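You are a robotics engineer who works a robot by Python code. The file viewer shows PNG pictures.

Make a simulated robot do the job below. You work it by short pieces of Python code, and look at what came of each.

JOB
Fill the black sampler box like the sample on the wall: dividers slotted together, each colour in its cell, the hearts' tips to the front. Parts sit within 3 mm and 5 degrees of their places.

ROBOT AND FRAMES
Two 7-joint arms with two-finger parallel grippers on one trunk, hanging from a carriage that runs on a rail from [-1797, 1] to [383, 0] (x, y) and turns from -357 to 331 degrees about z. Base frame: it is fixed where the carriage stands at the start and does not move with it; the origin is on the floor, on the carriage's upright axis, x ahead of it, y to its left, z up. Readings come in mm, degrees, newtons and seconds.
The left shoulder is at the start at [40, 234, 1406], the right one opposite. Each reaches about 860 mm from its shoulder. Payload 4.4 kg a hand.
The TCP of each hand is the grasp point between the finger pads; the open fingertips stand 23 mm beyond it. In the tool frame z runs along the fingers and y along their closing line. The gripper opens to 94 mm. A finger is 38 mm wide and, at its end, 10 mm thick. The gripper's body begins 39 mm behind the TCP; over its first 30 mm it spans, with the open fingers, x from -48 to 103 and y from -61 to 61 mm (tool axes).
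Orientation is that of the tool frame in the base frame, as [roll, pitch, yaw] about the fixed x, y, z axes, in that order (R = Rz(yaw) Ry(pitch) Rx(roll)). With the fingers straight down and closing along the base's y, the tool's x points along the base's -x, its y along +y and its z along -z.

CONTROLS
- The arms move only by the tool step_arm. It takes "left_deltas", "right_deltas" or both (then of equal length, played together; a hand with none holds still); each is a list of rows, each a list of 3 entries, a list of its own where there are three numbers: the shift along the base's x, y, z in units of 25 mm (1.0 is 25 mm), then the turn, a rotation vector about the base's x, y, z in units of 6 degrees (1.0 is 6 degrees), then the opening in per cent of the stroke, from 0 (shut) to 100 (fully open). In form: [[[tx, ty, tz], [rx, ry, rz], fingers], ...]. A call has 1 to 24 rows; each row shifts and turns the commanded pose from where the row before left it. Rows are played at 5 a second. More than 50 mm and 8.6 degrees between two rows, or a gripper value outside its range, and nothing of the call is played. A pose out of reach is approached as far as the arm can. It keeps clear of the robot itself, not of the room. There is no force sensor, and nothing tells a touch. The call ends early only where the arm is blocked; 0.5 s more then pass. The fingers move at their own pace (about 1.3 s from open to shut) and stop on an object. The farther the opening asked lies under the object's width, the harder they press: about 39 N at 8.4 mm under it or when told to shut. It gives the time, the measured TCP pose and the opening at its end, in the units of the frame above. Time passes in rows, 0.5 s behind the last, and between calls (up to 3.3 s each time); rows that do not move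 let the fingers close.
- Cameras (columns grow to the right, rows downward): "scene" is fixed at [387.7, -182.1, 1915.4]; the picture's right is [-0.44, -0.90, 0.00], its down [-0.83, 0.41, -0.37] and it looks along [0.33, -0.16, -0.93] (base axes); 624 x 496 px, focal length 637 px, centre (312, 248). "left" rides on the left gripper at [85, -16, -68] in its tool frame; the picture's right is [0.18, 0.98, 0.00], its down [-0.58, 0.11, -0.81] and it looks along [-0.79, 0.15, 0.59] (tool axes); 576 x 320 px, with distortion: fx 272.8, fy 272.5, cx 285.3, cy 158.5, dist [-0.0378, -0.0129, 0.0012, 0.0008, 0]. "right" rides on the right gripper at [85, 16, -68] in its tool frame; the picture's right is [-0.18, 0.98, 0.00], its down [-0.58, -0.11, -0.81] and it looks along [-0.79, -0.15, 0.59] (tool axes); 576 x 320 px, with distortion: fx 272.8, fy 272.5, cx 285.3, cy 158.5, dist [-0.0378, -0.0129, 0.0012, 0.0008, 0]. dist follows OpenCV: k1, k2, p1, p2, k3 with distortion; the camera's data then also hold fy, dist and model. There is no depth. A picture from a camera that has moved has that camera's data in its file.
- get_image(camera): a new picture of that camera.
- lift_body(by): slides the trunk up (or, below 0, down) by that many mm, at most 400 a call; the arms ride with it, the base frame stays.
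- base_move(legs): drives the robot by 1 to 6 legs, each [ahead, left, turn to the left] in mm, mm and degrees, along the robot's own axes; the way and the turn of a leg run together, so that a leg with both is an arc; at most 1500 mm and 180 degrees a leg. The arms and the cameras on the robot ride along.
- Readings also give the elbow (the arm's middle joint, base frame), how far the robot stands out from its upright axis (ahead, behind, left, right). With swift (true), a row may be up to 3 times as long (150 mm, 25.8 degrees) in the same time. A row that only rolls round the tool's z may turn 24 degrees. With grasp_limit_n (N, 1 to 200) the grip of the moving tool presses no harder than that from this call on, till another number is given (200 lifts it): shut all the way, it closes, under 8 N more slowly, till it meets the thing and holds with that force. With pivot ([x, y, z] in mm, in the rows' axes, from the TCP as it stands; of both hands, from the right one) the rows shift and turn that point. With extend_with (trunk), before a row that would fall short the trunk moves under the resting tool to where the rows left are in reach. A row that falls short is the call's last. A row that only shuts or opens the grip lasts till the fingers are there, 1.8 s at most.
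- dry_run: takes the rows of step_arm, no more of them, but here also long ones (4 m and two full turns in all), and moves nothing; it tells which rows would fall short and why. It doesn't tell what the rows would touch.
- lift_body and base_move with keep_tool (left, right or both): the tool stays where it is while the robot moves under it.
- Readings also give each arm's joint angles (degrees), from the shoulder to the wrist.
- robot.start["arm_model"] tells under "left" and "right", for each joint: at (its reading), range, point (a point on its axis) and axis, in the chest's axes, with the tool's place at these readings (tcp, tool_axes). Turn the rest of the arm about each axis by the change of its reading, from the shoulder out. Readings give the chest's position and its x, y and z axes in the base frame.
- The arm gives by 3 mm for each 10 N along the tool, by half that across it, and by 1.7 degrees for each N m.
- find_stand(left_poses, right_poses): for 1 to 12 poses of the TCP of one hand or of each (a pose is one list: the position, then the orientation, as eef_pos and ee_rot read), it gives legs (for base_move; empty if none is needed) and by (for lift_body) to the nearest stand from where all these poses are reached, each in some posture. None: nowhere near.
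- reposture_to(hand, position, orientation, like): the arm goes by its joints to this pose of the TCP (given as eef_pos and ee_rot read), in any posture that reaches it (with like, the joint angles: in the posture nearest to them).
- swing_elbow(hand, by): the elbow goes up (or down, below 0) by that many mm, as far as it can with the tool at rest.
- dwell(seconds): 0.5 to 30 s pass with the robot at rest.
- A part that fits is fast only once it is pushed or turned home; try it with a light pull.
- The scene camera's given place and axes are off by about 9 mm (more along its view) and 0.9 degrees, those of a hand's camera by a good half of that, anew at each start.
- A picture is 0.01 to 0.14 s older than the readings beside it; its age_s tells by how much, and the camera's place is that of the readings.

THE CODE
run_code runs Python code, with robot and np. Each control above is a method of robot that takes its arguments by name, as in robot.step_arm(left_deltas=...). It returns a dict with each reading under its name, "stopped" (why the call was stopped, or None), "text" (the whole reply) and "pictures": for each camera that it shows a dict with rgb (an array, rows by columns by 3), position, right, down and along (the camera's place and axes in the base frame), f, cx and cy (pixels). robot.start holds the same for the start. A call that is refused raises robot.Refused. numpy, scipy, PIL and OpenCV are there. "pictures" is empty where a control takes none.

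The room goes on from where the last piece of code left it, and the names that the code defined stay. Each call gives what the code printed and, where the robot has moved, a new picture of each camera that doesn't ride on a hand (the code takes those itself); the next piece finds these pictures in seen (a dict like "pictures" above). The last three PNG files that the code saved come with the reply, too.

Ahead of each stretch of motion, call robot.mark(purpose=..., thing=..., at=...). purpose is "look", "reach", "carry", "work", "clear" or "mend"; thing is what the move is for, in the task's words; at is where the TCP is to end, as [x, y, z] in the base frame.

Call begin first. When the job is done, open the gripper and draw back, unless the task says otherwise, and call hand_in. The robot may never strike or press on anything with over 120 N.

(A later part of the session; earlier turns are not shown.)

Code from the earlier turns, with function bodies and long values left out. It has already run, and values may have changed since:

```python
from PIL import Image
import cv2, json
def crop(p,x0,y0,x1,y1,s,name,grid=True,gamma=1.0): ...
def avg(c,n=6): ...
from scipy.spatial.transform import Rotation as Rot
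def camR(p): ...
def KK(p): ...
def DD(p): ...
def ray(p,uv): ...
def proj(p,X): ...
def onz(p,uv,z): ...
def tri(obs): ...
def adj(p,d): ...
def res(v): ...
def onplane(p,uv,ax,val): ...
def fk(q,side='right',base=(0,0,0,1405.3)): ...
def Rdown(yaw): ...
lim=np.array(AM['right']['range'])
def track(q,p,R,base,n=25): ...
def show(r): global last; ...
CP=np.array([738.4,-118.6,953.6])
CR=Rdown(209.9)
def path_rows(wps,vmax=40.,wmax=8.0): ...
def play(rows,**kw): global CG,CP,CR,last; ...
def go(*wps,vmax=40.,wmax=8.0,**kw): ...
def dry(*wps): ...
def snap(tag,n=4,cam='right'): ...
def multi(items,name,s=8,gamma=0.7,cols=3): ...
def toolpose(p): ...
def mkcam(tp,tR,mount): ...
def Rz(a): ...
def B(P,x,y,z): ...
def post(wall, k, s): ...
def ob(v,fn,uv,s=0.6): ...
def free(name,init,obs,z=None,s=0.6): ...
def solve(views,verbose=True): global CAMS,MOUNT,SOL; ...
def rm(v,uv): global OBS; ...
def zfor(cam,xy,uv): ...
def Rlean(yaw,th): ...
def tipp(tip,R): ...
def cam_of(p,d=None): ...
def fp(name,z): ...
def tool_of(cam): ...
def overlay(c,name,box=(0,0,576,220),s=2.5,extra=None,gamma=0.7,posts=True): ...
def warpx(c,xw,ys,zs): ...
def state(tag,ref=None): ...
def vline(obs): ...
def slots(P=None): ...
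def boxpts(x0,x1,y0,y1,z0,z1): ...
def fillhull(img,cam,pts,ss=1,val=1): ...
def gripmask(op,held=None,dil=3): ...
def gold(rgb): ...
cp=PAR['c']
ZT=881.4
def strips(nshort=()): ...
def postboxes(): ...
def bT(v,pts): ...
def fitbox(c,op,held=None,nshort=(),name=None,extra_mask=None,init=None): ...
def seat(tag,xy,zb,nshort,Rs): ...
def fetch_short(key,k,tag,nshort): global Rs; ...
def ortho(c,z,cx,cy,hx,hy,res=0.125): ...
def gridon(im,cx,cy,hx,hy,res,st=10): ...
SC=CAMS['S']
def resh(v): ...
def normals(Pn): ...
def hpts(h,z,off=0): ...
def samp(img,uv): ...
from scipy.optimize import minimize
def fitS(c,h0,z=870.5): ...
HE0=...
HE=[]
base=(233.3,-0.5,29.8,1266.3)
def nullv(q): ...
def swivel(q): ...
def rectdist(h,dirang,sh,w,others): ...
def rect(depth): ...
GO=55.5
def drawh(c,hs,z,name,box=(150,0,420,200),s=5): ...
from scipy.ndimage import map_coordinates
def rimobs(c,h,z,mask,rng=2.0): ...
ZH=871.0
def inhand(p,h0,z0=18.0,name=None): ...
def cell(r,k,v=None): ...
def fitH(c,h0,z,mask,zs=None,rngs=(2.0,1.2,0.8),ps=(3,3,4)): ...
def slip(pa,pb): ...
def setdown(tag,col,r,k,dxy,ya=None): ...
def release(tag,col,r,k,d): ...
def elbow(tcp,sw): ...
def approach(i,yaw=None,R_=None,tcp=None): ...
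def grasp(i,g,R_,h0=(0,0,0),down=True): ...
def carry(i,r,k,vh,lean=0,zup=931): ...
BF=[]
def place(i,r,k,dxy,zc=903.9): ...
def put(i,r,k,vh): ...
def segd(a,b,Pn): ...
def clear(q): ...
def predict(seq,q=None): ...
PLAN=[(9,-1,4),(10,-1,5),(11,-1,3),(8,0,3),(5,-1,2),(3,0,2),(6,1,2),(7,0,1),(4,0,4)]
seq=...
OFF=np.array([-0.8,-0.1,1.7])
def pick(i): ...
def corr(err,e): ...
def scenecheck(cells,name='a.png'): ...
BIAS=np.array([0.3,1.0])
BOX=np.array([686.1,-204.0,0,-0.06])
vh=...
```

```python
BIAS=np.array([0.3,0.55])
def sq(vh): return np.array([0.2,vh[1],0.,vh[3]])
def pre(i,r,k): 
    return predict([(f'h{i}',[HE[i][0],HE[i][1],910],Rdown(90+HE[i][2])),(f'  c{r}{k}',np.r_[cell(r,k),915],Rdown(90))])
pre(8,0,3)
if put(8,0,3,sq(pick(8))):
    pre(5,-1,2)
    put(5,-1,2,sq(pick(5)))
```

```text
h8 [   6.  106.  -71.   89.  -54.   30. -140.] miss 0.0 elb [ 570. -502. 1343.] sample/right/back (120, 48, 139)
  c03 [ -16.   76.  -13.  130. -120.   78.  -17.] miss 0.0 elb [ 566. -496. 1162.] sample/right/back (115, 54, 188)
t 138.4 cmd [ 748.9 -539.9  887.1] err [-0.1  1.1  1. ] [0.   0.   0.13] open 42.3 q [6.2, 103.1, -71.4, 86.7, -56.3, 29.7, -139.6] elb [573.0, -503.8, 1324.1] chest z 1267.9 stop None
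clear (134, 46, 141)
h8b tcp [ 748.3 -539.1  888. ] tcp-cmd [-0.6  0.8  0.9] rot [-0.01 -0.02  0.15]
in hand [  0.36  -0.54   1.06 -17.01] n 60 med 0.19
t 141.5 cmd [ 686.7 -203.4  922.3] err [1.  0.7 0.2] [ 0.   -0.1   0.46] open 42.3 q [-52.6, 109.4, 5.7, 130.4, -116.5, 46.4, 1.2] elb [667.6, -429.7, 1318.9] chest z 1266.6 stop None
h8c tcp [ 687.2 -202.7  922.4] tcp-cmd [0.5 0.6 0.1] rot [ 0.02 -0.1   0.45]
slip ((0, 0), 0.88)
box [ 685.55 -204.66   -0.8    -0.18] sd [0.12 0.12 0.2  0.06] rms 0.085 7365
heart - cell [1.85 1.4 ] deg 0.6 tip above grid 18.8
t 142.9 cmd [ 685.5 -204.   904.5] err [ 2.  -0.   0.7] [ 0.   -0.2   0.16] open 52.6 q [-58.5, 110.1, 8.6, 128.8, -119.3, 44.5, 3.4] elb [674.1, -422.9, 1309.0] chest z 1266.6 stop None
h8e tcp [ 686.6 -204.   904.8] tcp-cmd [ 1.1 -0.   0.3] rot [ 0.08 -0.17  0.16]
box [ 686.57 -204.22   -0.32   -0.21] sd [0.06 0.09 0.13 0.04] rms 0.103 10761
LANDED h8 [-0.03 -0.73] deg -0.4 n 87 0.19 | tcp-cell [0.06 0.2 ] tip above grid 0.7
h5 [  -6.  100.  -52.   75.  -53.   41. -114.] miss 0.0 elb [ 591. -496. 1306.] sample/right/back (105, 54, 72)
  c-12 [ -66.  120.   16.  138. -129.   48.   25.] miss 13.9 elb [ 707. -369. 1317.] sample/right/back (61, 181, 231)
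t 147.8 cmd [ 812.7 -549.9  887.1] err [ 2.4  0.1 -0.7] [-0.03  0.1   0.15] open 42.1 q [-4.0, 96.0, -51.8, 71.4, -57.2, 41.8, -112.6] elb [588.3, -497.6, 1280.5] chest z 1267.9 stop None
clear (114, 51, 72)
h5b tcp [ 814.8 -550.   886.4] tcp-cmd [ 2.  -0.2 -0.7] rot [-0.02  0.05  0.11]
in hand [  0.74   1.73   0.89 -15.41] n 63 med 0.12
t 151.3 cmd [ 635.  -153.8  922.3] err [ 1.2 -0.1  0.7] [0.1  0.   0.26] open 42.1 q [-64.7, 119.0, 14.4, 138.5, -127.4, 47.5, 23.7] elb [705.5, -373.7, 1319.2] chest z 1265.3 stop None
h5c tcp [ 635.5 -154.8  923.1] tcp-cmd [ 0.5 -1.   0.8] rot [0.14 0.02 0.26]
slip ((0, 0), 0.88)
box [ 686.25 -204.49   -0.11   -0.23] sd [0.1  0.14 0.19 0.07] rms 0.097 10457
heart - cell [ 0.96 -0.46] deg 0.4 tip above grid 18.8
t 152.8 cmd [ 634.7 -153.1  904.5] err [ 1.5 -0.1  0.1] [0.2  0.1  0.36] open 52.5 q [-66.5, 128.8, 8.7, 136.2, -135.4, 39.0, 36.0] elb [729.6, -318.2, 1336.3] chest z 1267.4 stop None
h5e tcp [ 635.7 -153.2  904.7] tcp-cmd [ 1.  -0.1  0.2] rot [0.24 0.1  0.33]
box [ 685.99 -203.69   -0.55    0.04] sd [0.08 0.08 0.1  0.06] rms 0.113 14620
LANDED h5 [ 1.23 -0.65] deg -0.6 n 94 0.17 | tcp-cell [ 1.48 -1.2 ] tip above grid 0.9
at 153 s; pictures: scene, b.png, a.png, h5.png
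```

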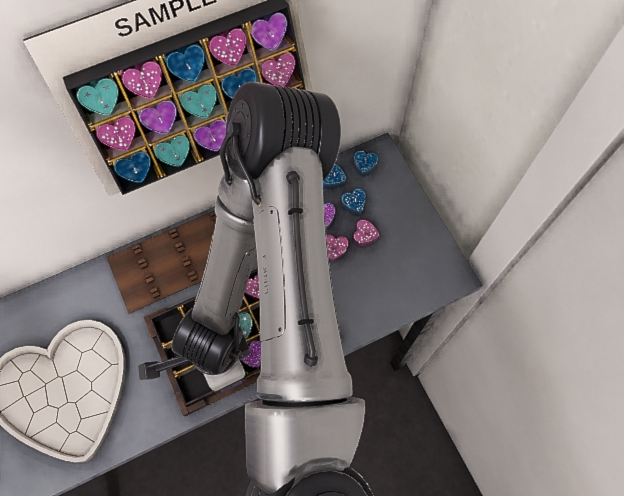

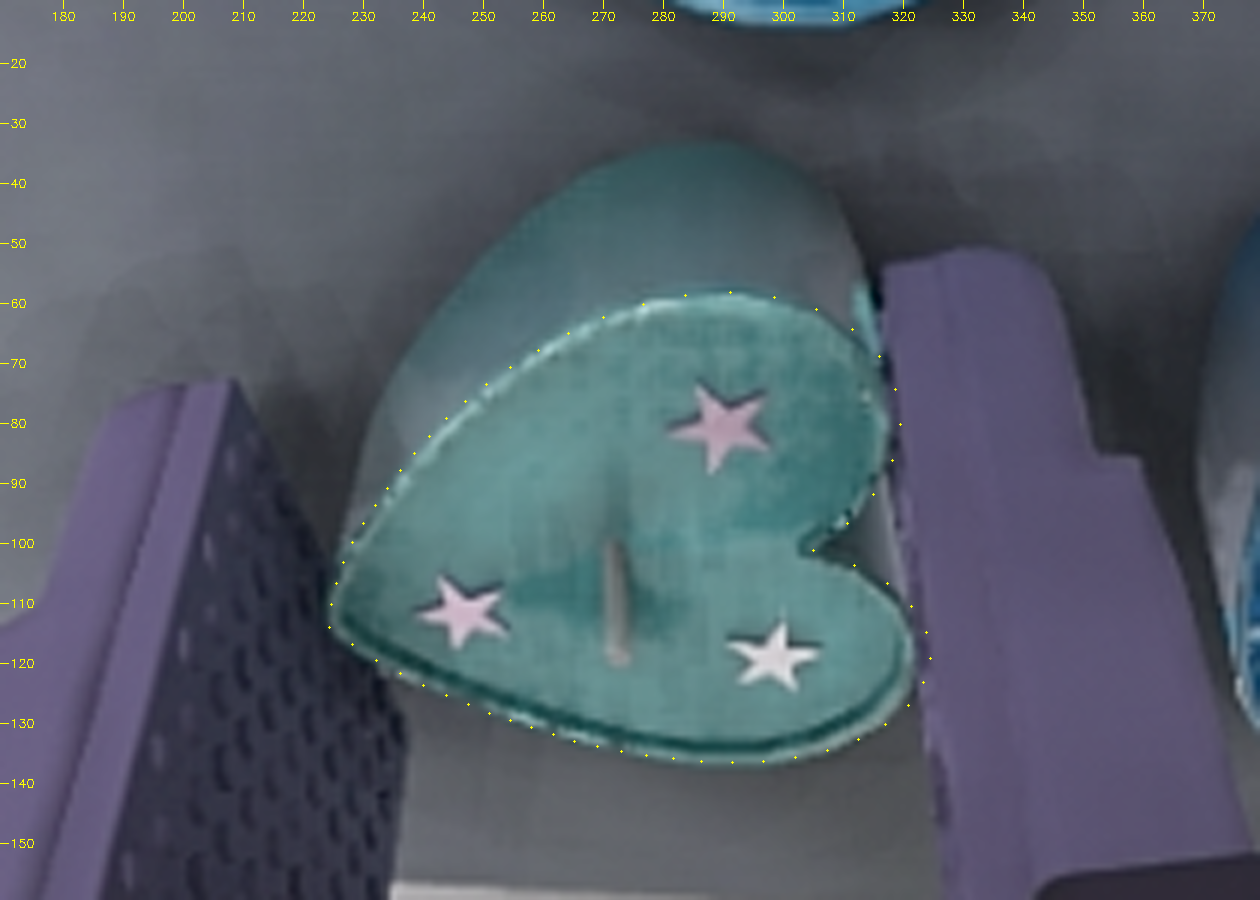

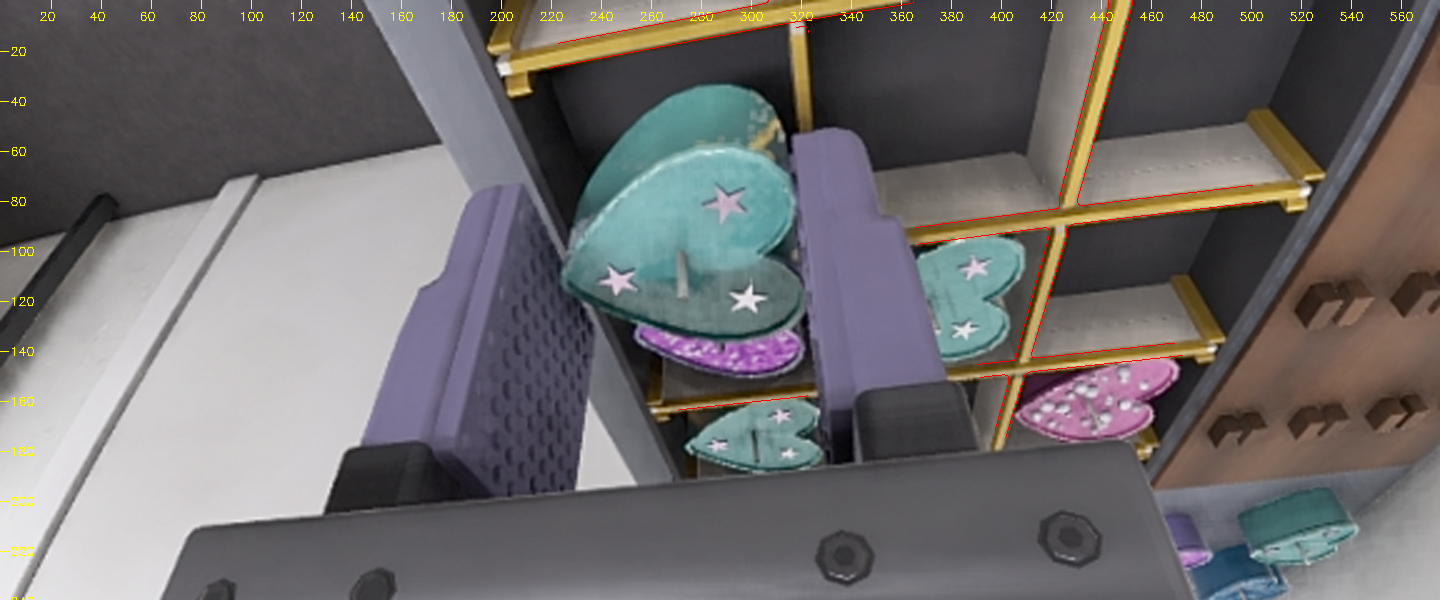

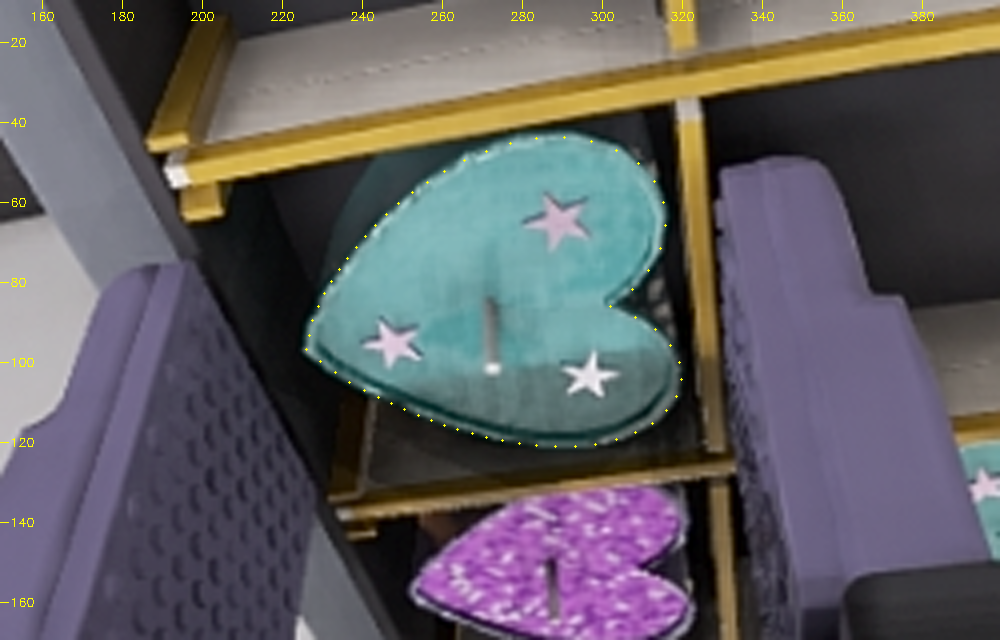

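```python
def simrows(q,p,R,rows):
    worst=np.array([999,999,999]); miss=0
    for t,w,g in rows:
        p=p+25*np.array(t); R=Rot.from_rotvec(np.radians(6*np.array(w))).as_matrix()@R
        q,e,P_=track(q,p,R,base,n=3); miss=max(miss,e); worst=np.minimum(worst,clear(q))
    return q,p,R,worst,miss
def rows_from(p,R,wps):
    global CP,CR
    a,b=CP,CR; CP,CR=p,R
    try: return path_rows(wps)[0]
    finally: CP,CR=a,b
def simtrip(q,p,R,i,r,k,Rg=None,g=None,Rp=None,verbose=True):
    h=HE[i]; Rg=Rdown(90+h[2]) if Rg is None else Rg; g=np.array([h[0],h[1],888.8]) if g is None else g; Rp=Rdown(90) if Rp is None else Rp
    u=(g-p)[:2]/np.linalg.norm((g-p)[:2])
    q,p,R,w1,m1=simrows(q,p,R,rows_from(p,R,((np.r_[p[:2],921],R,GO,1),(np.r_[g[:2]-u*10,g[2]+30],Rg,GO),(g,Rg,GO,1)))); q1=q.copy()
    t=np.r_[cell(r,k),906]
    q,p,R,w2,m2=simrows(q,p,R,rows_from(p,R,((np.r_[p[:2],931],R,0,1),(np.r_[t[:2],932],Rp,0),(t,Rp,0,1))))
    if verbose: print(f'  h{i}',q1.round(0),round(swivel(q1)),w1,round(m1,1),'| cell',q.round(0),round(swivel(q)),w2,round(m2,1))
    return q,p,R,np.minimum(w1,w2),max(m1,m2)
def toswivel(q,sw):
    q=np.array(q,float); p,R,_,_=fk(q,base=base)
    for it in range(400):
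        d=(sw-swivel(q)+180)%360-180
        if abs(d)<0.7: break
        n=nullv(q); s_=(swivel(q+0.01*n)-swivel(q)+180)%360-180
        q=q+n*np.sign(d*s_)*1.0
        for _ in range(2):
            pc,Rc,P_,A=fk(q,base=base); J=np.vstack([np.cross(A,pc-P_).T/300,A.T]); e=np.r_[(p-pc)/300,Rot.from_matrix(R@Rc.T).as_rotvec()]; q=q+np.degrees(np.linalg.pinv(J)@e)
    return q
qn,_,_=track(last['right_joint angles'],CP+[0,0,16],CR,base); print(swivel(qn),clear(qn))
for sw in (-130,-110,-90,-70):
    q=toswivel(qn,sw); print(sw,q.round(0),fk(q,base=base)[2][3].round(0)); p_=CP+[0,0,16]; R_=CR
    for i,r,k in [(3,0,2),(6,1,2),(7,0,1),(4,0,4)]: q,p_,R_,w,m=simtrip(q,p_,R_,i,r,k)
```

```text
-145.3951975439057 (56, 230, 235)
-130 [ -68.  117.   19.  138. -127.   50.   22.] [ 701. -383. 1305.]
  h3 [-28. 101. -25.  91. -76.  37. -53.] -140 [31 71 63] 4.4 | cell [ -65.  125.   12.  129. -120.   38.   18.] -140 [18 78 63] 0.0
  h6 [-27. 110. -38. 104. -80.  22. -23.] -155 [ 64  89 123] 0.0 | cell [ -62.  132.    8.  120. -107.   29.    8.] -148 [ 37  95 123] 0.0
  h7 [ -13.  106.  -53.   97.  -66.   25. -124.] -155 [ 39  66 125] 0.0 | cell [ -65.  147.    2.  127.   41.  -18. -122.] -162 [ 47  70 133] 32.6
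  h4 [ -66.  129.  -36.   83.   38.   27. -150.] 163 [  2 207  57] 8.1 | cell [ -53.  130.  -17.  128.   41.  -19. -151.] -165 [  5 211  59] 0.0
-110 [-100.  103.   59.  138. -124.   66.    9.] [ 654. -444. 1231.]
  h3 [-23.  99. -28.  91. -79.  40. -52.] -137 [31 64 62] 16.5 | cell [ -66.  122.   16.  129. -119.   42.   15.] -136 [18 71 63] 1.8
  h6 [-23. 108. -40. 104. -82.  25. -22.] -152 [ 65  80 123] 0.0 | cell [ -64.  127.   13.  120. -107.   35.    4.] -141 [ 40  86 123] 0.0
  h7 [ -11.  106.  -54.   97.  -67.   25. -124.] -155 [ 42  64 125] 0.0 | cell [ -65.  147.    2.  127.   41.  -18. -122.] -162 [ 47  68 133] 32.8
  h4 [ -66.  128.  -36.   83.   38.   27. -150.] 163 [  2 206  57] 8.3 | cell [ -53.  130.  -17.  128.   41.  -18. -151.] -166 [  5 211  59] 0.0
-90 [-173.  106.  140.  138. -125.   82.   -3.] [ 594. -471. 1145.]
  h3 [ -29.   61.   24.   91. -116.   83.  -58.] -78 [31 42 65] 0.0 | cell [  -7.   54.  -12.  129. -129.   99.  -23.] -66 [18 41 65] 0.0
  h6 [ -40.   53.   34.  104. -119.   86.  -35.] -77 [ 66  35 128] 0.0 | cell [   2.   56.  -16.  120. -126.   96.  -27.] -68 [ 56  32 125] 0.0
  h7 [ -56.   61.   40.   97. -109.   73. -121.] -93 [ 65   9 126] 0.0 | cell [   7.   52.  -26.  127. -130.  100.  -16.] -64 [ 63   8 130] 0.0
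  h4 [ -44.   69.   28.   83. -103.   71.  -74.] -94 [37 21 69] 0.0 | cell [ -42.   72.   13.  128. -120.   75.  -27.] -96 [33 17 69] 0.0
-70 [-192.  123.  168.  138. -130.   98.  -15.] [ 528. -461. 1057.]
  h3 [-18.  98. -31.  91. -80.  41. -51.] -135 [31 50 62] 0.0 | cell [ -66.  120.   18.  129. -119.   43.   14.] -134 [18 67 63] 8.4
  h6 [-21. 107. -41. 104. -83.  26. -22.] -151 [ 66  77 123] 0.0 | cell [ -64.  125.   15.  120. -107.   37.    3.] -139 [ 42  83 123] 0.0
  h7 [ -11.  106.  -55.   97.  -67.   25. -124.] -154 [ 43  63 125] 0.0 | cell [ -66.  135.   18.  127. -118.   37.   26.] -140 [ 44  67 133] 21.6
  h4 [-21. 100. -36.  83. -63.  37. -79.] -145 [37 64 72] 0.0 | cell [-63. 147. -25. 128. -35. -17. -63.] 170 [33 69 73] 20.5
at 153 s; pictures: none, as the robot has not moved
```

```python
q=np.array(last['right_joint angles'],float); h=HE[3]; Rg=Rdown(90+h[2])
for via in (None,(700,-330)):
    wps=[(CP+[0,0,16],CR,GO,1)]+([(np.r_[via,920],Rg,GO)] if via else [])+[((h[0]-5,h[1]+6,917),Rg,GO),((h[0],h[1],910),Rg,GO)]
    q1,p_,R_,w,m=simrows(q,CP.copy(),CR,path_rows(wps)[0]); print(via,q1.round(0),round(swivel(q1)),fk(q1,base=base)[2][3].round(0),w,round(m,1)); dry(*wps)
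for sw in (-85,-70,-55):
    q2=toswivel(q1,sw); print(sw,q2.round(0),fk(q2,base=base)[2][3].round(0),clear(q2)); p2,R2=p_+[0,0.1,0],R_
    for i,r,k in [(3,0,2),(6,1,2),(7,0,1),(4,0,4)]: q2,p2,R2,w,m=simtrip(q2,p2,R2,i,r,k)
```

```text
None [ -66.  141.  -39.   93. -124.  -27.   30.] 156 [ 738. -273. 1357.] [-12 201  60] 4.9
every row is in reach
(700, -330) [ -66.  140.  -38.   93. -126.  -26.   31.] 158 [ 737. -279. 1356.] [ -9 174  61] 0.0
every row is in reach
-85 [ 144.  114. -153.   93. -290.  -80.  125.] [ 506. -516. 1138.] (38, 34, 64)
  h3 [ -66.  137.  -35.   91. -128.  -24.   33.] 161 [-12 259  54] 17.0 | cell [ -62.  139.    2.  129. -129.   25.   35.] -157 [-13 266  60] 0.0
  h6 [ -59.  132.  -35.  104. -120.  -12.   36.] 168 [ 37 219 133] 0.0 | cell [ -61.  147.   -4.  120. -116.   13.   25.] -166 [ 33 229 131] 11.9
  h7 [ -52.  122.  -40.   97. -153.  -14.  -21.] 173 [ 35 162 122] 2.2 | cell [ -66.  141.   12.  127. -121.   31.   32.] -149 [ 41 168 122] 3.9
  h4 [ -66.  131.  -37.   83. -134.  -29.   25.] 161 [ -8 218  51] 22.9 | cell [ -51.  127.  -16.  128. -133.   21.   21.] -162 [  0 196  60] 0.0
-70 [ 144.  114. -153.   93. -290.  -80.  125.] [ 506. -516. 1138.] (38, 34, 64)
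  h3 [ -66.  137.  -35.   91. -128.  -24.   33.] 161 [-12 259  54] 17.0 | cell [ -62.  139.    2.  129. -129.   25.   35.] -157 [-13 266  60] 0.0
  h6 [ -59.  132.  -35.  104. -120.  -12.   36.] 168 [ 37 219 133] 0.0 | cell [ -61.  147.   -4.  120. -116.   13.   25.] -166 [ 33 229 131] 11.9
  h7 [ -52.  122.  -40.   97. -153.  -14.  -21.] 173 [ 35 162 122] 2.2 | cell [ -66.  141.   12.  127. -121.   31.   32.] -149 [ 41 168 122] 3.9
  h4 [ -66.  131.  -37.   83. -134.  -29.   25.] 161 [ -8 218  51] 22.9 | cell [ -51.  127.  -16.  128. -133.   21.   21.] -162 [  0 196  60] 0.0
-55 [ 144.  114. -153.   93. -290.  -80.  125.] [ 506. -516. 1138.] (38, 34, 64)
  h3 [ -66.  137.  -35.   91. -128.  -24.   33.] 161 [-12 259  54] 17.0 | cell [ -62.  139.    2.  129. -129.   25.   35.] -157 [-13 266  60] 0.0
  h6 [ -59.  132.  -35.  104. -120.  -12.   36.] 168 [ 37 219 133] 0.0 | cell [ -61.  147.   -4.  120. -116.   13.   25.] -166 [ 33 229 131] 11.9
  h7 [ -52.  122.  -40.   97. -153.  -14.  -21.] 173 [ 35 162 122] 2.2 | cell [ -66.  141.   12.  127. -121.   31.   32.] -149 [ 41 168 122] 3.9
  h4 [ -66.  131.  -37.   83. -134.  -29.   25.] 161 [ -8 218  51] 22.9 | cell [ -51.  127.  -16.  128. -133.   21.   21.] -162 [  0 196  60] 0.0
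at 153 s; pictures: scene
```

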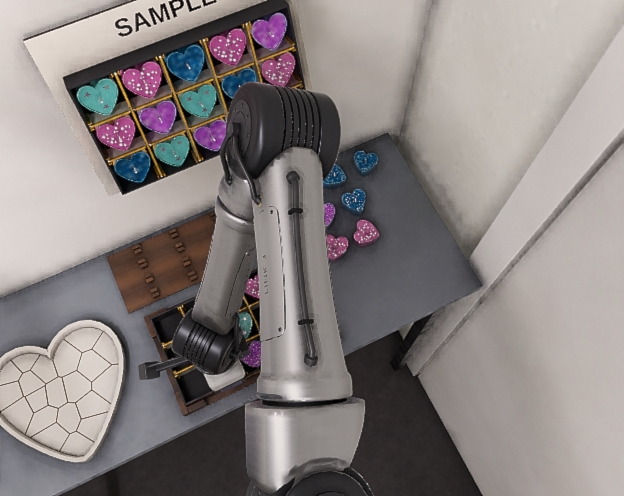

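```python
def swingsim(q,sw):
    q=np.array(q,float); p,R,_,_=fk(q,base=base); worst=np.array([999]*3); mar=999; tot=0
    for it in range(600):
        d=(sw-swivel(q)+180)%360-180
        if abs(d)<0.7: break
        n=nullv(q); s_=(swivel(q+0.01*n)-swivel(q)+180)%360-180
        q=q+n*np.sign(d*s_)*1.5; tot+=1.5
        for _ in range(2):
            pc,Rc,P_,A=fk(q,base=base); J=np.vstack([np.cross(A,pc-P_).T/300,A.T]); e=np.r_[(p-pc)/300,Rot.from_matrix(R@Rc.T).as_rotvec()]; q=q+np.degrees(np.linalg.pinv(J)@e)
        mar=min(mar,(q-lim[:,0]).min(),(lim[:,1]-q).min()); worst=np.minimum(worst,clear(q))
    return q,round(mar,1),worst,tot
for via in [(640,-230),(640,-260),(640,-300),(670,-260),(670,-300),(690,-280),(700,-330),(640,-350)]:
    wps=[(CP+[0,0,16],CR,GO,1),(np.r_[via,925],Rdown(86),GO)]
    q1,p_,R_,w,m=simrows(q,CP.copy(),CR,path_rows(wps)[0]); q2,mar,w2,tot=swingsim(q1,-75)
    print(via,q1.round(0),round(swivel(q1)),fk(q1,base=base)[2][3].round(0),w,round(m,1),'->',q2.round(0),fk(q2,base=base)[2][3].round(0),'margin',mar,w2,tot)
```

```text
(640, -230) [ -48.  122.  -14.  137. -136.   33.   28.] -153 [ 685. -383. 1372.] [ 56 167 231] 0.0 -> [ 145.  124. -166.  137. -127.   94.  -25.] [ 459. -502. 1081.] margin -20.4 [102  28 230] 307.5
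(640, -260) [ -42.  121.  -23.  136. -138.   29.   26.] -157 [ 673. -395. 1383.] [ 56 155 232] 0.0 -> [ 139.  128. -157.  136. -126.   94.  -32.] [ 427. -508. 1081.] margin -10.3 [118  15 229] 273.0
(640, -300) [ -37.  122.  -34.  134. -142.   23.   25.] -163 [ 660. -405. 1396.] [ 56 145 232] 0.0 -> [ 133.  132. -148.  134. -125.   94.  -41.] [ 391. -512. 1084.] margin -1.1 [124   3 229] 250.5
(670, -260) [ -44.  125.  -21.  132. -132.   24.   23.] -160 [ 684. -373. 1394.] [ 56 177 203] 0.0 -> [ 143.  125. -159.  132. -124.   94.  -33.] [ 454. -505. 1084.] margin -12.6 [ 97  22 199] 288.0
(670, -300) [ -40.  125.  -30.  130. -135.   18.   21.] -165 [ 672. -383. 1403.] [ 56 167 204] 0.0 -> [ 137.  128. -150.  130. -123.   93.  -41.] [ 421. -512. 1086.] margin -3.1 [101   9 199] 264.0
(690, -280) [ -44.  128.  -24.  128. -129.   17.   19.] -165 [ 687. -359. 1404.] [ 56 188 184] 0.0 -> [ 143.  125. -156.  128. -122.   93.  -38.] [ 454. -506. 1086.] margin -9.3 [ 82  19 179] 286.5
(700, -330) [ -43.  129.  -33.  123. -131.    8.   17.] -173 [ 683. -360. 1412.] [ 56 183 176] 0.0 -> [ 138.  128. -147.  123. -121.   92.  -47.] [ 429. -513. 1089.] margin -0.0 [ 77   8 169] 276.0
(640, -350) [ -31.  122.  -45.  130. -147.   16.   24.] -170 [ 645. -415. 1407.] [ 56 135 233] 0.0 -> [ 129.  137. -139.  130. -124.   94.  -52.] [ 356. -511. 1084.] margin 7.7 [130  -5 229] 240.0
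at 153 s; pictures: none, as the robot has not moved
```

```python
for via,sws in [((645,-255),(-140,-130,-122)),((690,-300),(-150,-140,-130)),((720,-360),(-150,-140,-130))]:
    wps=[(CP+[0,0,16],CR,GO,1),(np.r_[via,922],Rdown(80),GO)]
    q1,p_,R_,w,m=simrows(q,CP.copy(),CR,path_rows(wps)[0]); print(via,q1.round(0),round(swivel(q1)),fk(q1,base=base)[2][3].round(0),w)
    for sw in sws:
        q2,mar,w2,tot=swingsim(q1,sw); print(' sw',sw,q2.round(0),fk(q2,base=base)[2][3].round(0),mar,w2)
        if mar>0:
            for i,r,k in ((6,0,1),(3,0,2)): simtrip(q2,p_+[0,0.1,0],R_,i,r,k)
```

```text
(645, -255) [ -43.  120.  -20.  136. -135.   30.   29.] -155 [ 673. -399. 1376.] [ 56 151 228]
 sw -140 [ -32.  109.  -23.  136. -126.   41.   14.] [ 633. -455. 1342.] 8.5 [116  95 228]
  h6 [-31. 111. -37. 104. -77.  20. -24.] -158 [ 64  94 124] 0.0 | cell [ -66.  139.   14.  127. -120.   33.   30.] -146 [ 42 102 124] 9.0
  h3 [-33. 104. -23.  91. -72.  34. -54.] -144 [30 81 63] 0.0 | cell [ -63.  129.    9.  129. -122.   34.   22.] -145 [18 86 64] 0.0
 sw -130 [ -16.  101.  -34.  136. -123.   49.    6.] [ 603. -486. 1311.] 8.5 [116  64 228]
  h6 [-16. 105. -44. 104. -85.  28. -21.] -148 [ 68  63 123] 0.0 | cell [ -66.  134.   19.  127. -118.   38.   25.] -139 [ 44  75 123] 24.6
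  h3 [-16.  97. -32.  91. -81.  42. -51.] -134 [31 59 62] 0.0 | cell [ -66.  120.   18.  129. -119.   44.   13.] -133 [18 64 63] 10.8
 sw -122 [  20.   96.  -65.  136. -122.   55.    1.] [ 578. -506. 1283.] 8.5 [116  44 228]
  h6 [ 19. 100. -70. 104. -92.  39. -21.] -136 [ 68  40 123] 0.0 | cell [  29.   66.  -57.  127. -122.   84.   -4.] -85 [ 56  39 123] 0.0
  h3 [ 21.  94. -63.  91. -86.  47. -50.] -127 [31 41 62] 0.0 | cell [  25.   75.  -57.  129. -121.   76.   -7.] -95 [18 42 62] 0.0
(690, -300) [ -43.  126.  -28.  126. -128.   16.   22.] -166 [ 680. -372. 1403.] [ 56 176 186]
 sw -150 [ -30.  115.  -30.  126. -114.   28.    1.] [ 640. -436. 1377.] 17.7 [ 85 114 187]
  h6 [-29. 110. -37. 104. -78.  21. -24.] -157 [ 64  93 123] 0.0 | cell [ -66.  138.   15.  127. -119.   34.   29.] -144 [ 42  98 124] 12.2
  h3 [-32. 103. -23.  91. -73.  35. -54.] -143 [30 77 63] 0.0 | cell [ -64.  128.   10.  129. -121.   36.   21.] -144 [18 83 64] 0.0
 sw -140 [ -18.  108.  -36.  126. -112.   37.   -6.] [ 611. -471. 1351.] 17.7 [ 85  79 184]
  h6 [-17. 106. -44. 104. -85.  28. -21.] -149 [ 67  70 123] 0.0 | cell [ -66.  134.   19.  127. -118.   38.   25.] -139 [ 44  76 123] 24.5
  h3 [-18.  98. -31.  91. -80.  41. -51.] -135 [31 60 62] 0.0 | cell [ -66.  120.   18.  129. -119.   43.   14.] -134 [18 66 63] 9.1
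 sw -130 [   4.  102.  -52.  126. -112.   46.  -11.] [ 582. -499. 1320.] 17.7 [ 85  51 182]
  h6 [  4. 102. -58. 104. -90.  35. -21.] -140 [ 67  50 123] 0.0 | cell [  19.   62.  -44.  127. -124.   90.   -8.] -77 [ 56  51 123] 0.0
  h3 [  6.  95. -50.  91. -85.  46. -51.] -129 [31 50 62] 0.0 | cell [  12.   72.  -41.  129. -122.   81.  -10.] -89 [18 50 62] 0.0
(720, -360) [ -46.  131.  -36.  117. -126.   -0.   18.] 180 [ 692. -345. 1409.] [ 56 182 158]
 sw -150 [ -18.  112.  -42.  117. -277.  -27.  156.] [ 614. -461. 1376.] -112.5 [ 60  89 149]
 sw -140 [  -1.  107.  -52.  117. -279.  -35.  153.] [ 585. -490. 1352.] -114.8 [ 60  60 149]
 sw -130 [  25.  103.  -71.  117. -281.  -44.  151.] [ 556. -514. 1322.] -117.2 [ 60  36 149]
at 153 s; pictures: none, as the robot has not moved
```

```python
robot.mark(purpose='reach',thing='purple heart',at=[685,-290,922])
go((CP+[0,0,16],CR,GO,1),((685,-290,922),Rdown(84),GO))
q1=np.array(last['right_joint angles']); print(swivel(q1),clear(q1))
for sw in (-135,-130,-126):
    q2,mar,w2,tot=swingsim(q1,sw); print(sw,q2.round(0),fk(q2,base=base)[2][3].round(0),mar,w2)
```

```text
t 154.3 cmd [ 685. -290.  922.] err [2.9 0.1 0.2] [0.41 0.06 0.2 ] open 52.5 q [-43.0, 126.5, -26.6, 127.4, -130.0, 16.4, 20.0] elb [681.8, -370.2, 1401.0] chest z 1266.1 stop None
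-165.34238277452664 (86, 179, 189)
-135 [ -12.  105.  -39.  127. -113.   41.  -10.] [ 601. -483. 1336.] 16.6 [ 87  67 188]
-130 [   1.  102.  -48.  127. -112.   46.  -13.] [ 587. -496. 1320.] 16.6 [ 87  54 187]
-126 [  15.  100.  -60.  127. -112.   49.  -15.] [ 575. -506. 1306.] 16.6 [ 87  44 186]
at 154 s; pictures: scene
```

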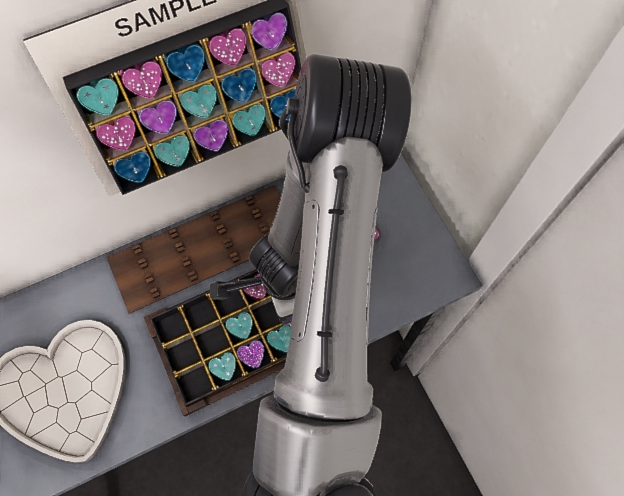

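```python
r=robot.swing_elbow(hand='right',by=-88); show(r)
print(np.array(r['right_eef_pos'])-CP)
q=np.array(last['right_joint angles']); print(swivel(q))
p_,R_=CP.copy(),CR
for i,r_,k in [(3,0,2),(6,1,2),(7,0,1),(4,0,4)]: q,p_,R_,w,m=simtrip(q,p_,R_,i,r_,k)
```

```text
{'t': 156.3, 'right_eef_pos': [687.9, -290.0, 922.4], 'right_ee_rot': [-179.9, -0.3, 84.3], 'right_opening': 52.5, 'right_joint angles': [2.4, 101.0, -49.7, 127.3, -113.0, 46.3, -13.1], 'right_elbow': [584.1, -495.5, 1317.4], 'robot x, y, heading': [231.7, 1.9, 29.7], 'chest position': [233.8, 0.1, 1268.1], 'stands out': [497.0, 94.0, 388.0, 680.0], 'stopped': None}
[2.9 0.  0.4]
-129.7610882560915
  h3 [  4.  95. -48.  91. -85.  46. -51.] -129 [31 51 62] 0.0 | cell [  11.   71.  -39.  129. -122.   81.  -11.] -88 [18 51 62] 0.0
  h6 [ -2. 103. -54. 104. -89.  33. -21.] -142 [ 66  53 123] 0.0 | cell [  12.   67.  -34.  120. -120.   85.  -20.] -82 [ 56  54 123] 0.0
  h7 [   0.  104.  -62.   97.  -72.   29. -121.] -149 [ 65  52 124] 0.0 | cell [  10.   56.  -31.  127. -128.   96.  -13.] -68 [ 63  55 131] 0.0
  h4 [ -9.  98. -44.  83. -68.  40. -77.] -140 [37 53 71] 0.0 | cell [ -32.  100.  -16.  128. -117.   48.  -11.] -128 [33 58 71] 0.0
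at 156 s; pictures: scene
```

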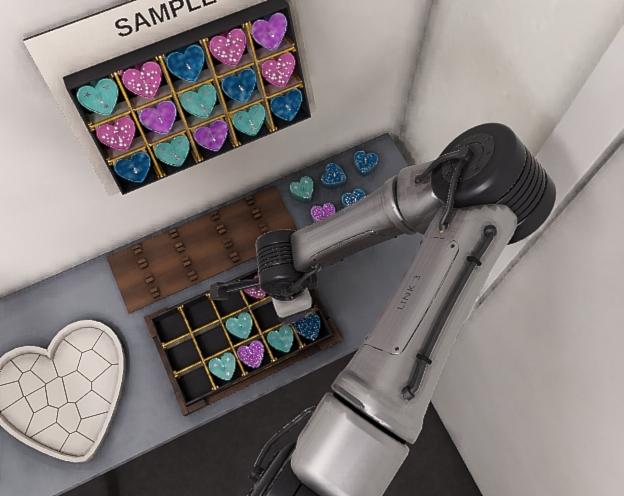

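```python
OFF=np.array([1.5,-0.2,0.5])
def approach(i,R_=None,tcp=None,hov=16,op=None,lead=10):
    op=op or GO
    h=HE[i]; R_=Rdown(90+h[2]) if R_ is None else R_
    g=(np.array([h[0],h[1],888.8]) if tcp is None else np.array(tcp))-OFF
    p0=CP.copy(); d=g[:2]-p0[:2]; u=d/np.linalg.norm(d)
    wps=([(p0+[0,0,16],CR,op,1)] if p0[2]<915 else [])+[(np.r_[g[:2]-u*lead,g[2]+28],R_,op),(g+[0,0,hov],R_,op,2)]
    rows,_,_,_=path_rows(wps); t=robot.dry_run(right_deltas=rows[:24])['text']
    q1,_,_,w,m=simrows(np.array(last['right_joint angles'],float),CP.copy(),CR,rows); print('sim',q1.round(0),w,round(m,1))
    if 'every row' not in t or w.min()<5: print(t); raise RuntimeError('reach')
    robot.mark(purpose='reach',thing=HE0[i][0]+' heart',at=[float(x) for x in g])
    play(rows)
    p,c=state(f'h{i}a'); v,n,e=fitH(c,h,ZH,gripmask(p['open'],dil=2)); print('seen-model',(v[:3]-h).round(2),n,round(e,2),'clear',clear(last['right_joint angles']))
    drawh(c,[v[:3]],[ZH],'a.png',(120,0,480,210),3)
    return g,R_,p,c,v
g,R_,p,c,v=approach(3,op=54.5)
```

```text
sim [  4.  97. -49.  93. -83.  45. -51.] [34 50 63] 0.0
t 158.1 cmd [ 810.5 -421.8  904.3] err [2.8 2.  0.4] [0.24 0.15 0.48] open 51.4 q [3.8, 97.1, -48.3, 93.0, -82.5, 45.6, -51.3] elb [588.1, -496.7, 1291.4] chest z 1268.2 stop None
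h3a tcp [ 812.3 -419.8  904.4] tcp-cmd [1.9 1.9 0.1] rot [0.27 0.15 0.41]
seen-model [ 1.01  1.39 -0.75] 80 0.22 clear (44, 51, 63)
at 158 s; pictures: scene, a.png
```

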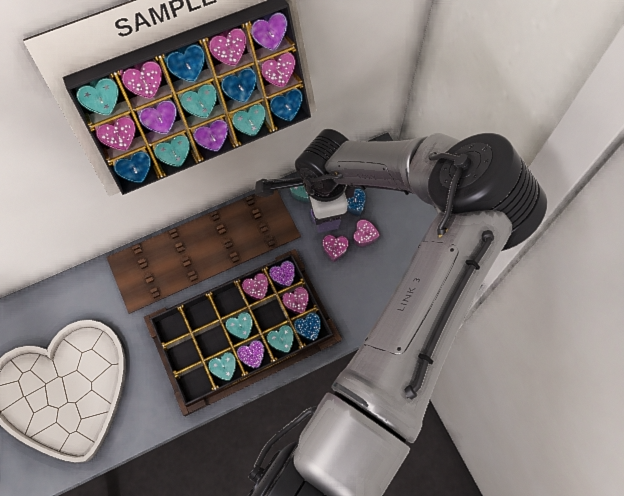

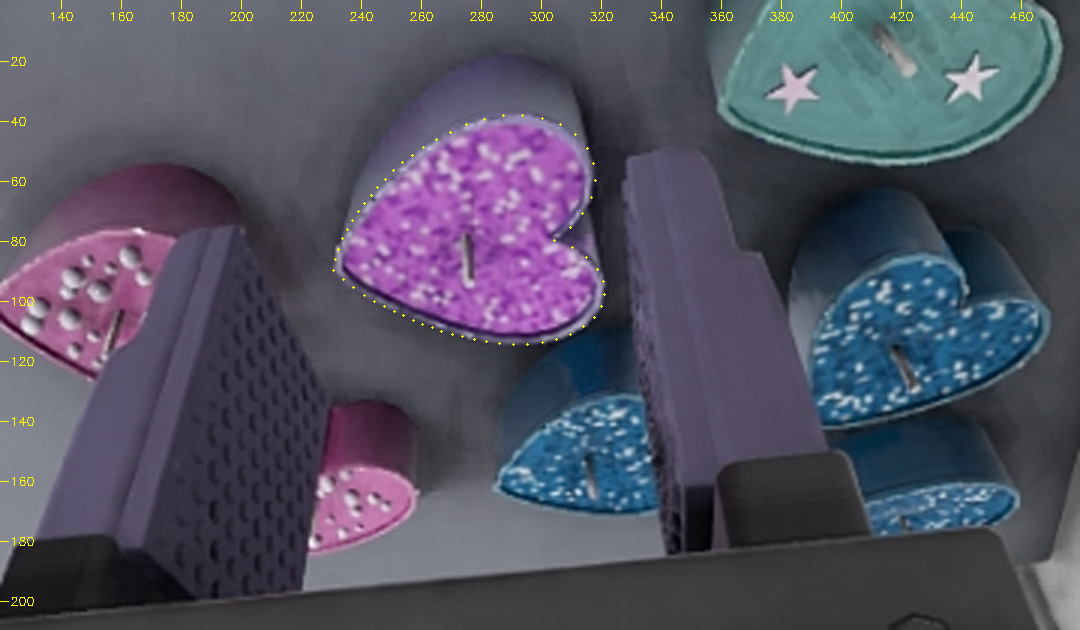

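```python
def grasp2(i,g,R_,op=None,h0=(0,0,0)):
    op=op or GO
    go((g,R_,op,3),(g,R_,0,1)); return grasp(i,g,R_,h0,down=False)
vh=grasp2(3,np.r_[CP[:2]+[0.6,-0.5],888.1],R_,54.5)
OFF=np.array([1.3,0.3,0.6])
ZC=905.3
def put(i,r,k,vh):
    err,ang,sl,e=carry(i,r,k,vh)
    if max(abs(sl[0][0]),abs(sl[0][1]))>1 or np.abs(err).max()>3.5 or abs(ang)>2: print('CHECK'); return False
    v=BF[-1]; ez=0.5*(e[2]-v[2])+0.5*OFF[2]
    place(i,r,k,corr(err,e),ZT+23+1.6-ez); return True
put(3,0,2,sq(vh))
```

```text
t 160.8 cmd [ 811.1 -422.3  888.1] err [1.4 0.8 1.2] [ 0.05 -0.22  0.08] open 42.5 q [3.3, 94.8, -48.2, 91.3, -84.5, 45.0, -50.6] elb [589.9, -498.5, 1277.4] chest z 1268.2 stop None
h3b tcp [ 811.8 -421.4  889.1] tcp-cmd [0.8 0.8 1. ] rot [ 0.05 -0.23  0.08]
in hand [  2.37   0.26  -0.87 -18.14] n 47 med 0.2
t 163.7 cmd [ 684.7 -152.8  923.4] err [ 2.8 -0.3  0.6] [-0.2  -0.1  -0.14] open 42.5 q [10.8, 72.3, -37.6, 130.4, -120.5, 82.8, -10.0] elb [603.0, -465.3, 1142.5] chest z 1268.2 stop None
h3c tcp [ 686.7 -152.7  924.3] tcp-cmd [2.  0.1 0.9] rot [-0.15 -0.12 -0.13]
slip ((0, 0), 0.92)
box [ 687.06 -203.58    0.83   -0.08] sd [0.14 0.12 0.21 0.06] rms 0.085 7132
heart - cell [-0.19 -0.68] deg -0.1 tip above grid 19.1
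t 165.1 cmd [ 685.4 -151.6  905.7] err [1.  0.8 1.7] [-0.2  -0.    0.26] open 52.5 q [10.1, 70.7, -38.8, 128.5, -122.7, 81.7, -11.2] elb [600.4, -459.1, 1134.6] chest z 1268.2 stop None
h3e tcp [ 686.3 -151.2  906.7] tcp-cmd [1.  0.5 1.1] rot [-0.11 -0.06  0.37]
box [ 686.05 -203.16    0.78   -0.04] sd [0.07 0.09 0.12 0.04] rms 0.104 10645
LANDED h3 [ 0.15 -0.89] deg -0.4 n 85 0.19 | tcp-cell [0.23 0.27] tip above grid 1.5
at 165 s; pictures: scene, b.png, a.png, h3.png
```

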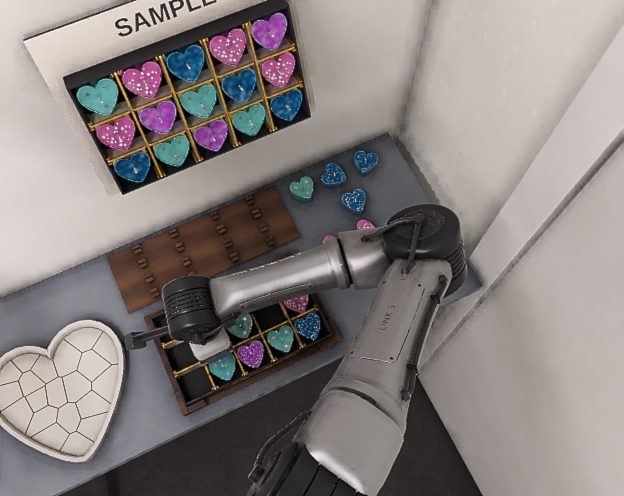

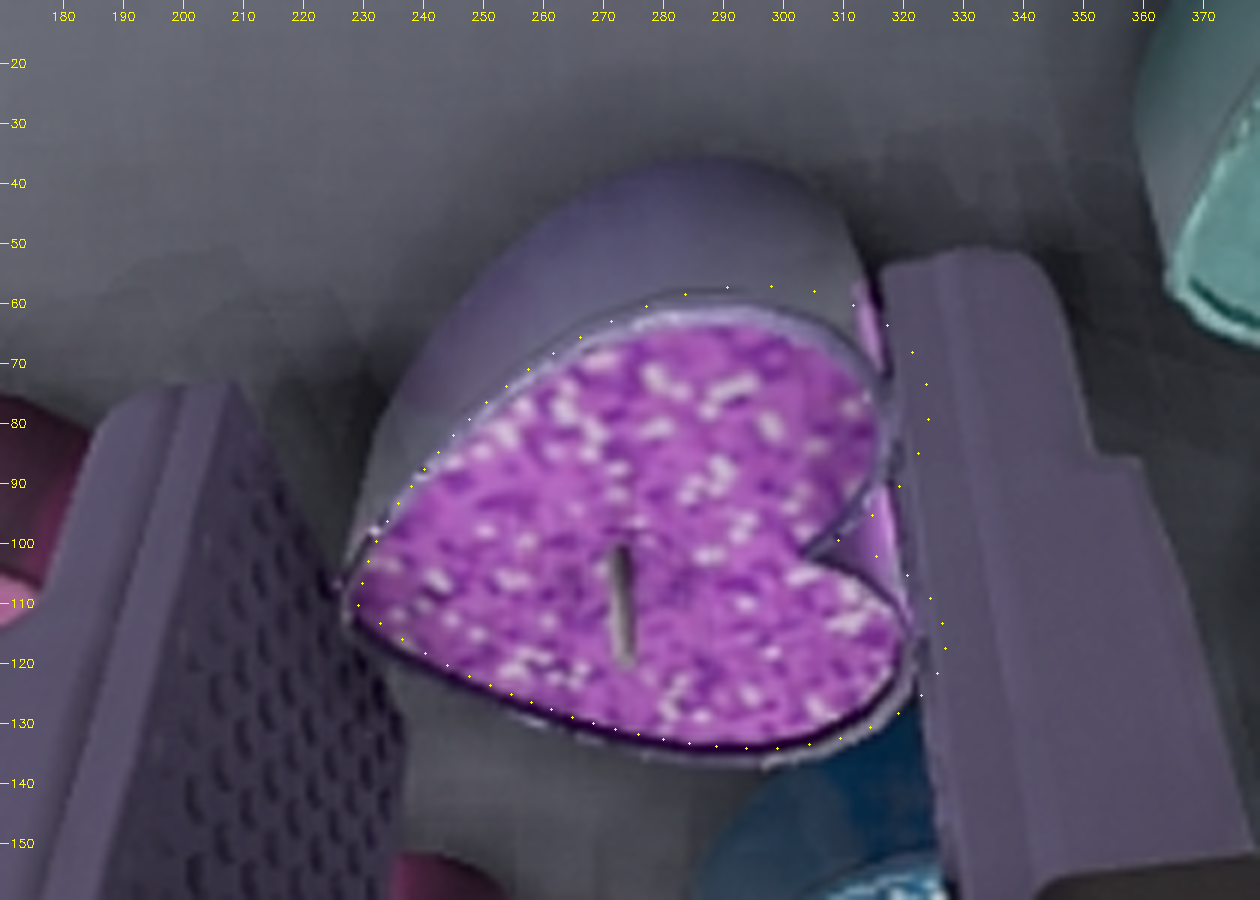

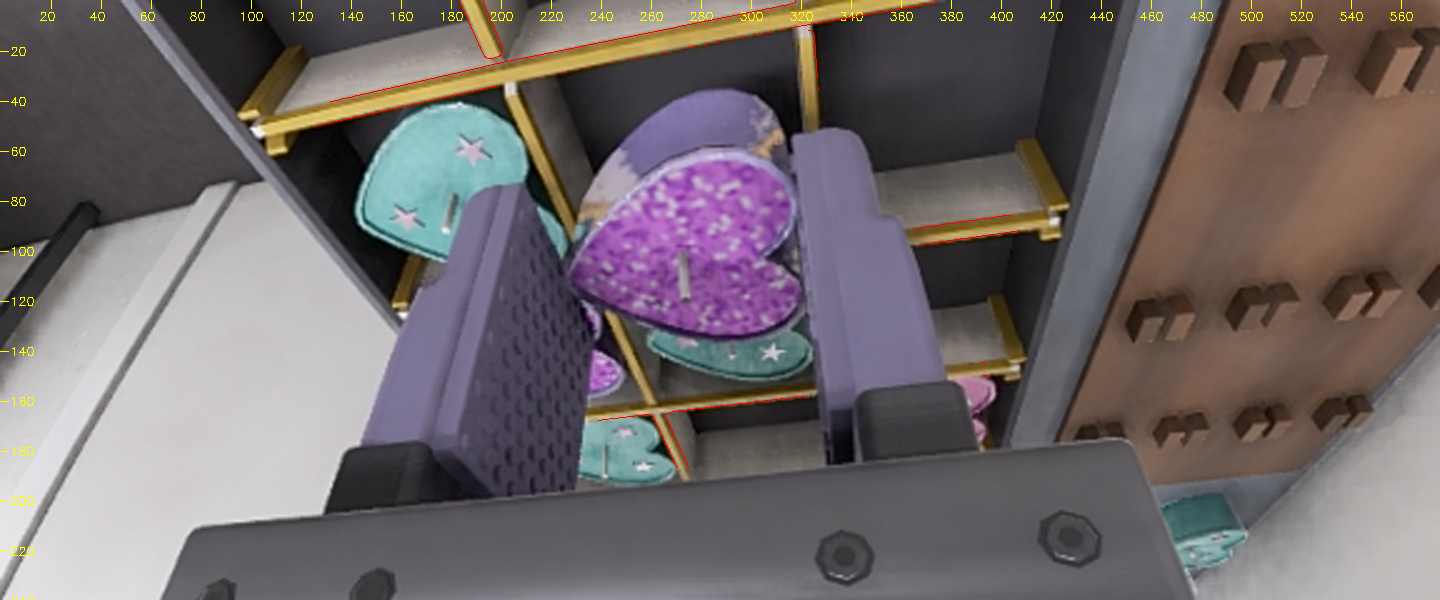

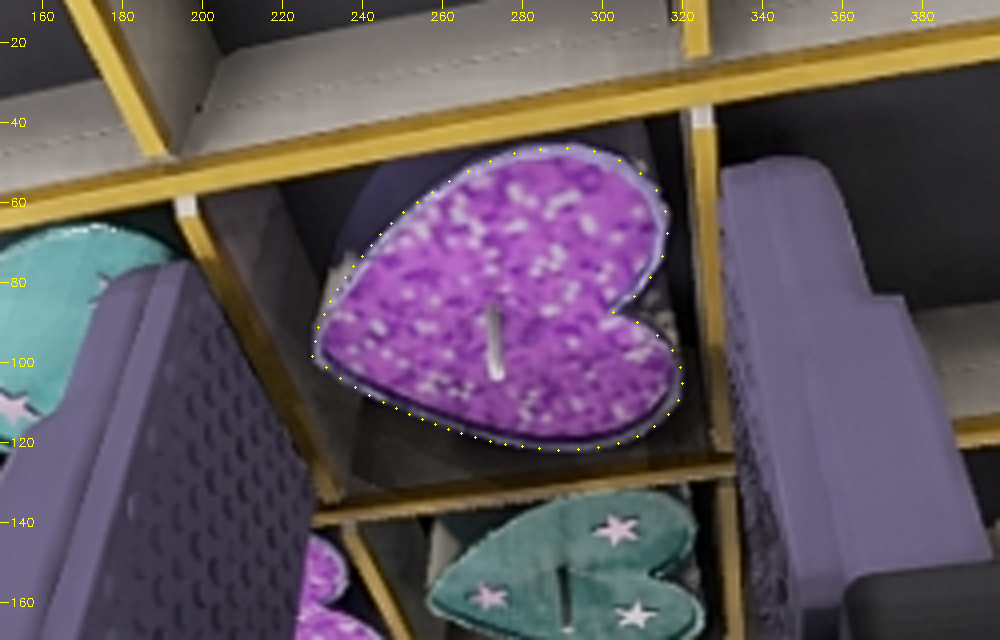

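```python
put(6,1,2,sq(pick(6)))
```

```text
t 169.5 cmd [ 746.6 -412.1  888.2] err [1.6 1.5 0.2] [0.19 0.12 0.22] open 42.3 q [-3.0, 102.6, -53.4, 104.2, -88.8, 32.6, -20.8] elb [589.0, -494.8, 1322.6] chest z 1268.1 stop None
clear (89, 55, 124)
h6b tcp [ 747.4 -410.9  888.5] tcp-cmd [0.8 1.2 0.3] rot [0.15 0.03 0.18]
in hand [  0.21  -0.5    3.27 -17.48] n 43 med 0.19
t 172.2 cmd [ 736.4 -152.1  923.4] err [0.5 0.5 1. ] [ 0.1  -0.   -0.14] open 42.3 q [11.9, 67.9, -31.7, 121.8, -118.1, 86.4, -18.8] elb [607.2, -450.6, 1121.2] chest z 1268.2 stop None
h6c tcp [ 736.5 -152.2  924.8] tcp-cmd [ 0.1 -0.1  1.4] rot [ 0.08  0.03 -0.12]
slip ((0, -1), 0.77)
box [ 686.36 -203.63    0.64   -0.03] sd [0.16 0.11 0.2  0.06] rms 0.093 10829
heart - cell [-1.45 -0.76] deg -0.1 tip above grid 19.8
t 173.6 cmd [ 737.8 -150.9  905.3] err [1.4 0.7 0. ] [-0.    0.2   0.46] open 52.4 q [11.5, 66.3, -33.0, 119.5, -120.0, 85.1, -20.3] elb [603.5, -443.7, 1111.3] chest z 1268.2 stop None
h6e tcp [ 739.1 -150.9  905.7] tcp-cmd [1.3 0.  0.4] rot [0.05 0.15 0.43]
box [ 686.25 -203.26    0.03    0.13] sd [0.14 0.1  0.13 0.06] rms 0.127 12611
LANDED h6 [0.94 0.36] deg -0.3 n 79 0.2 | tcp-cell [1.21 0.48] tip above grid 1.3
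at 174 s; pictures: scene, b.png, a.png, h6.png
```

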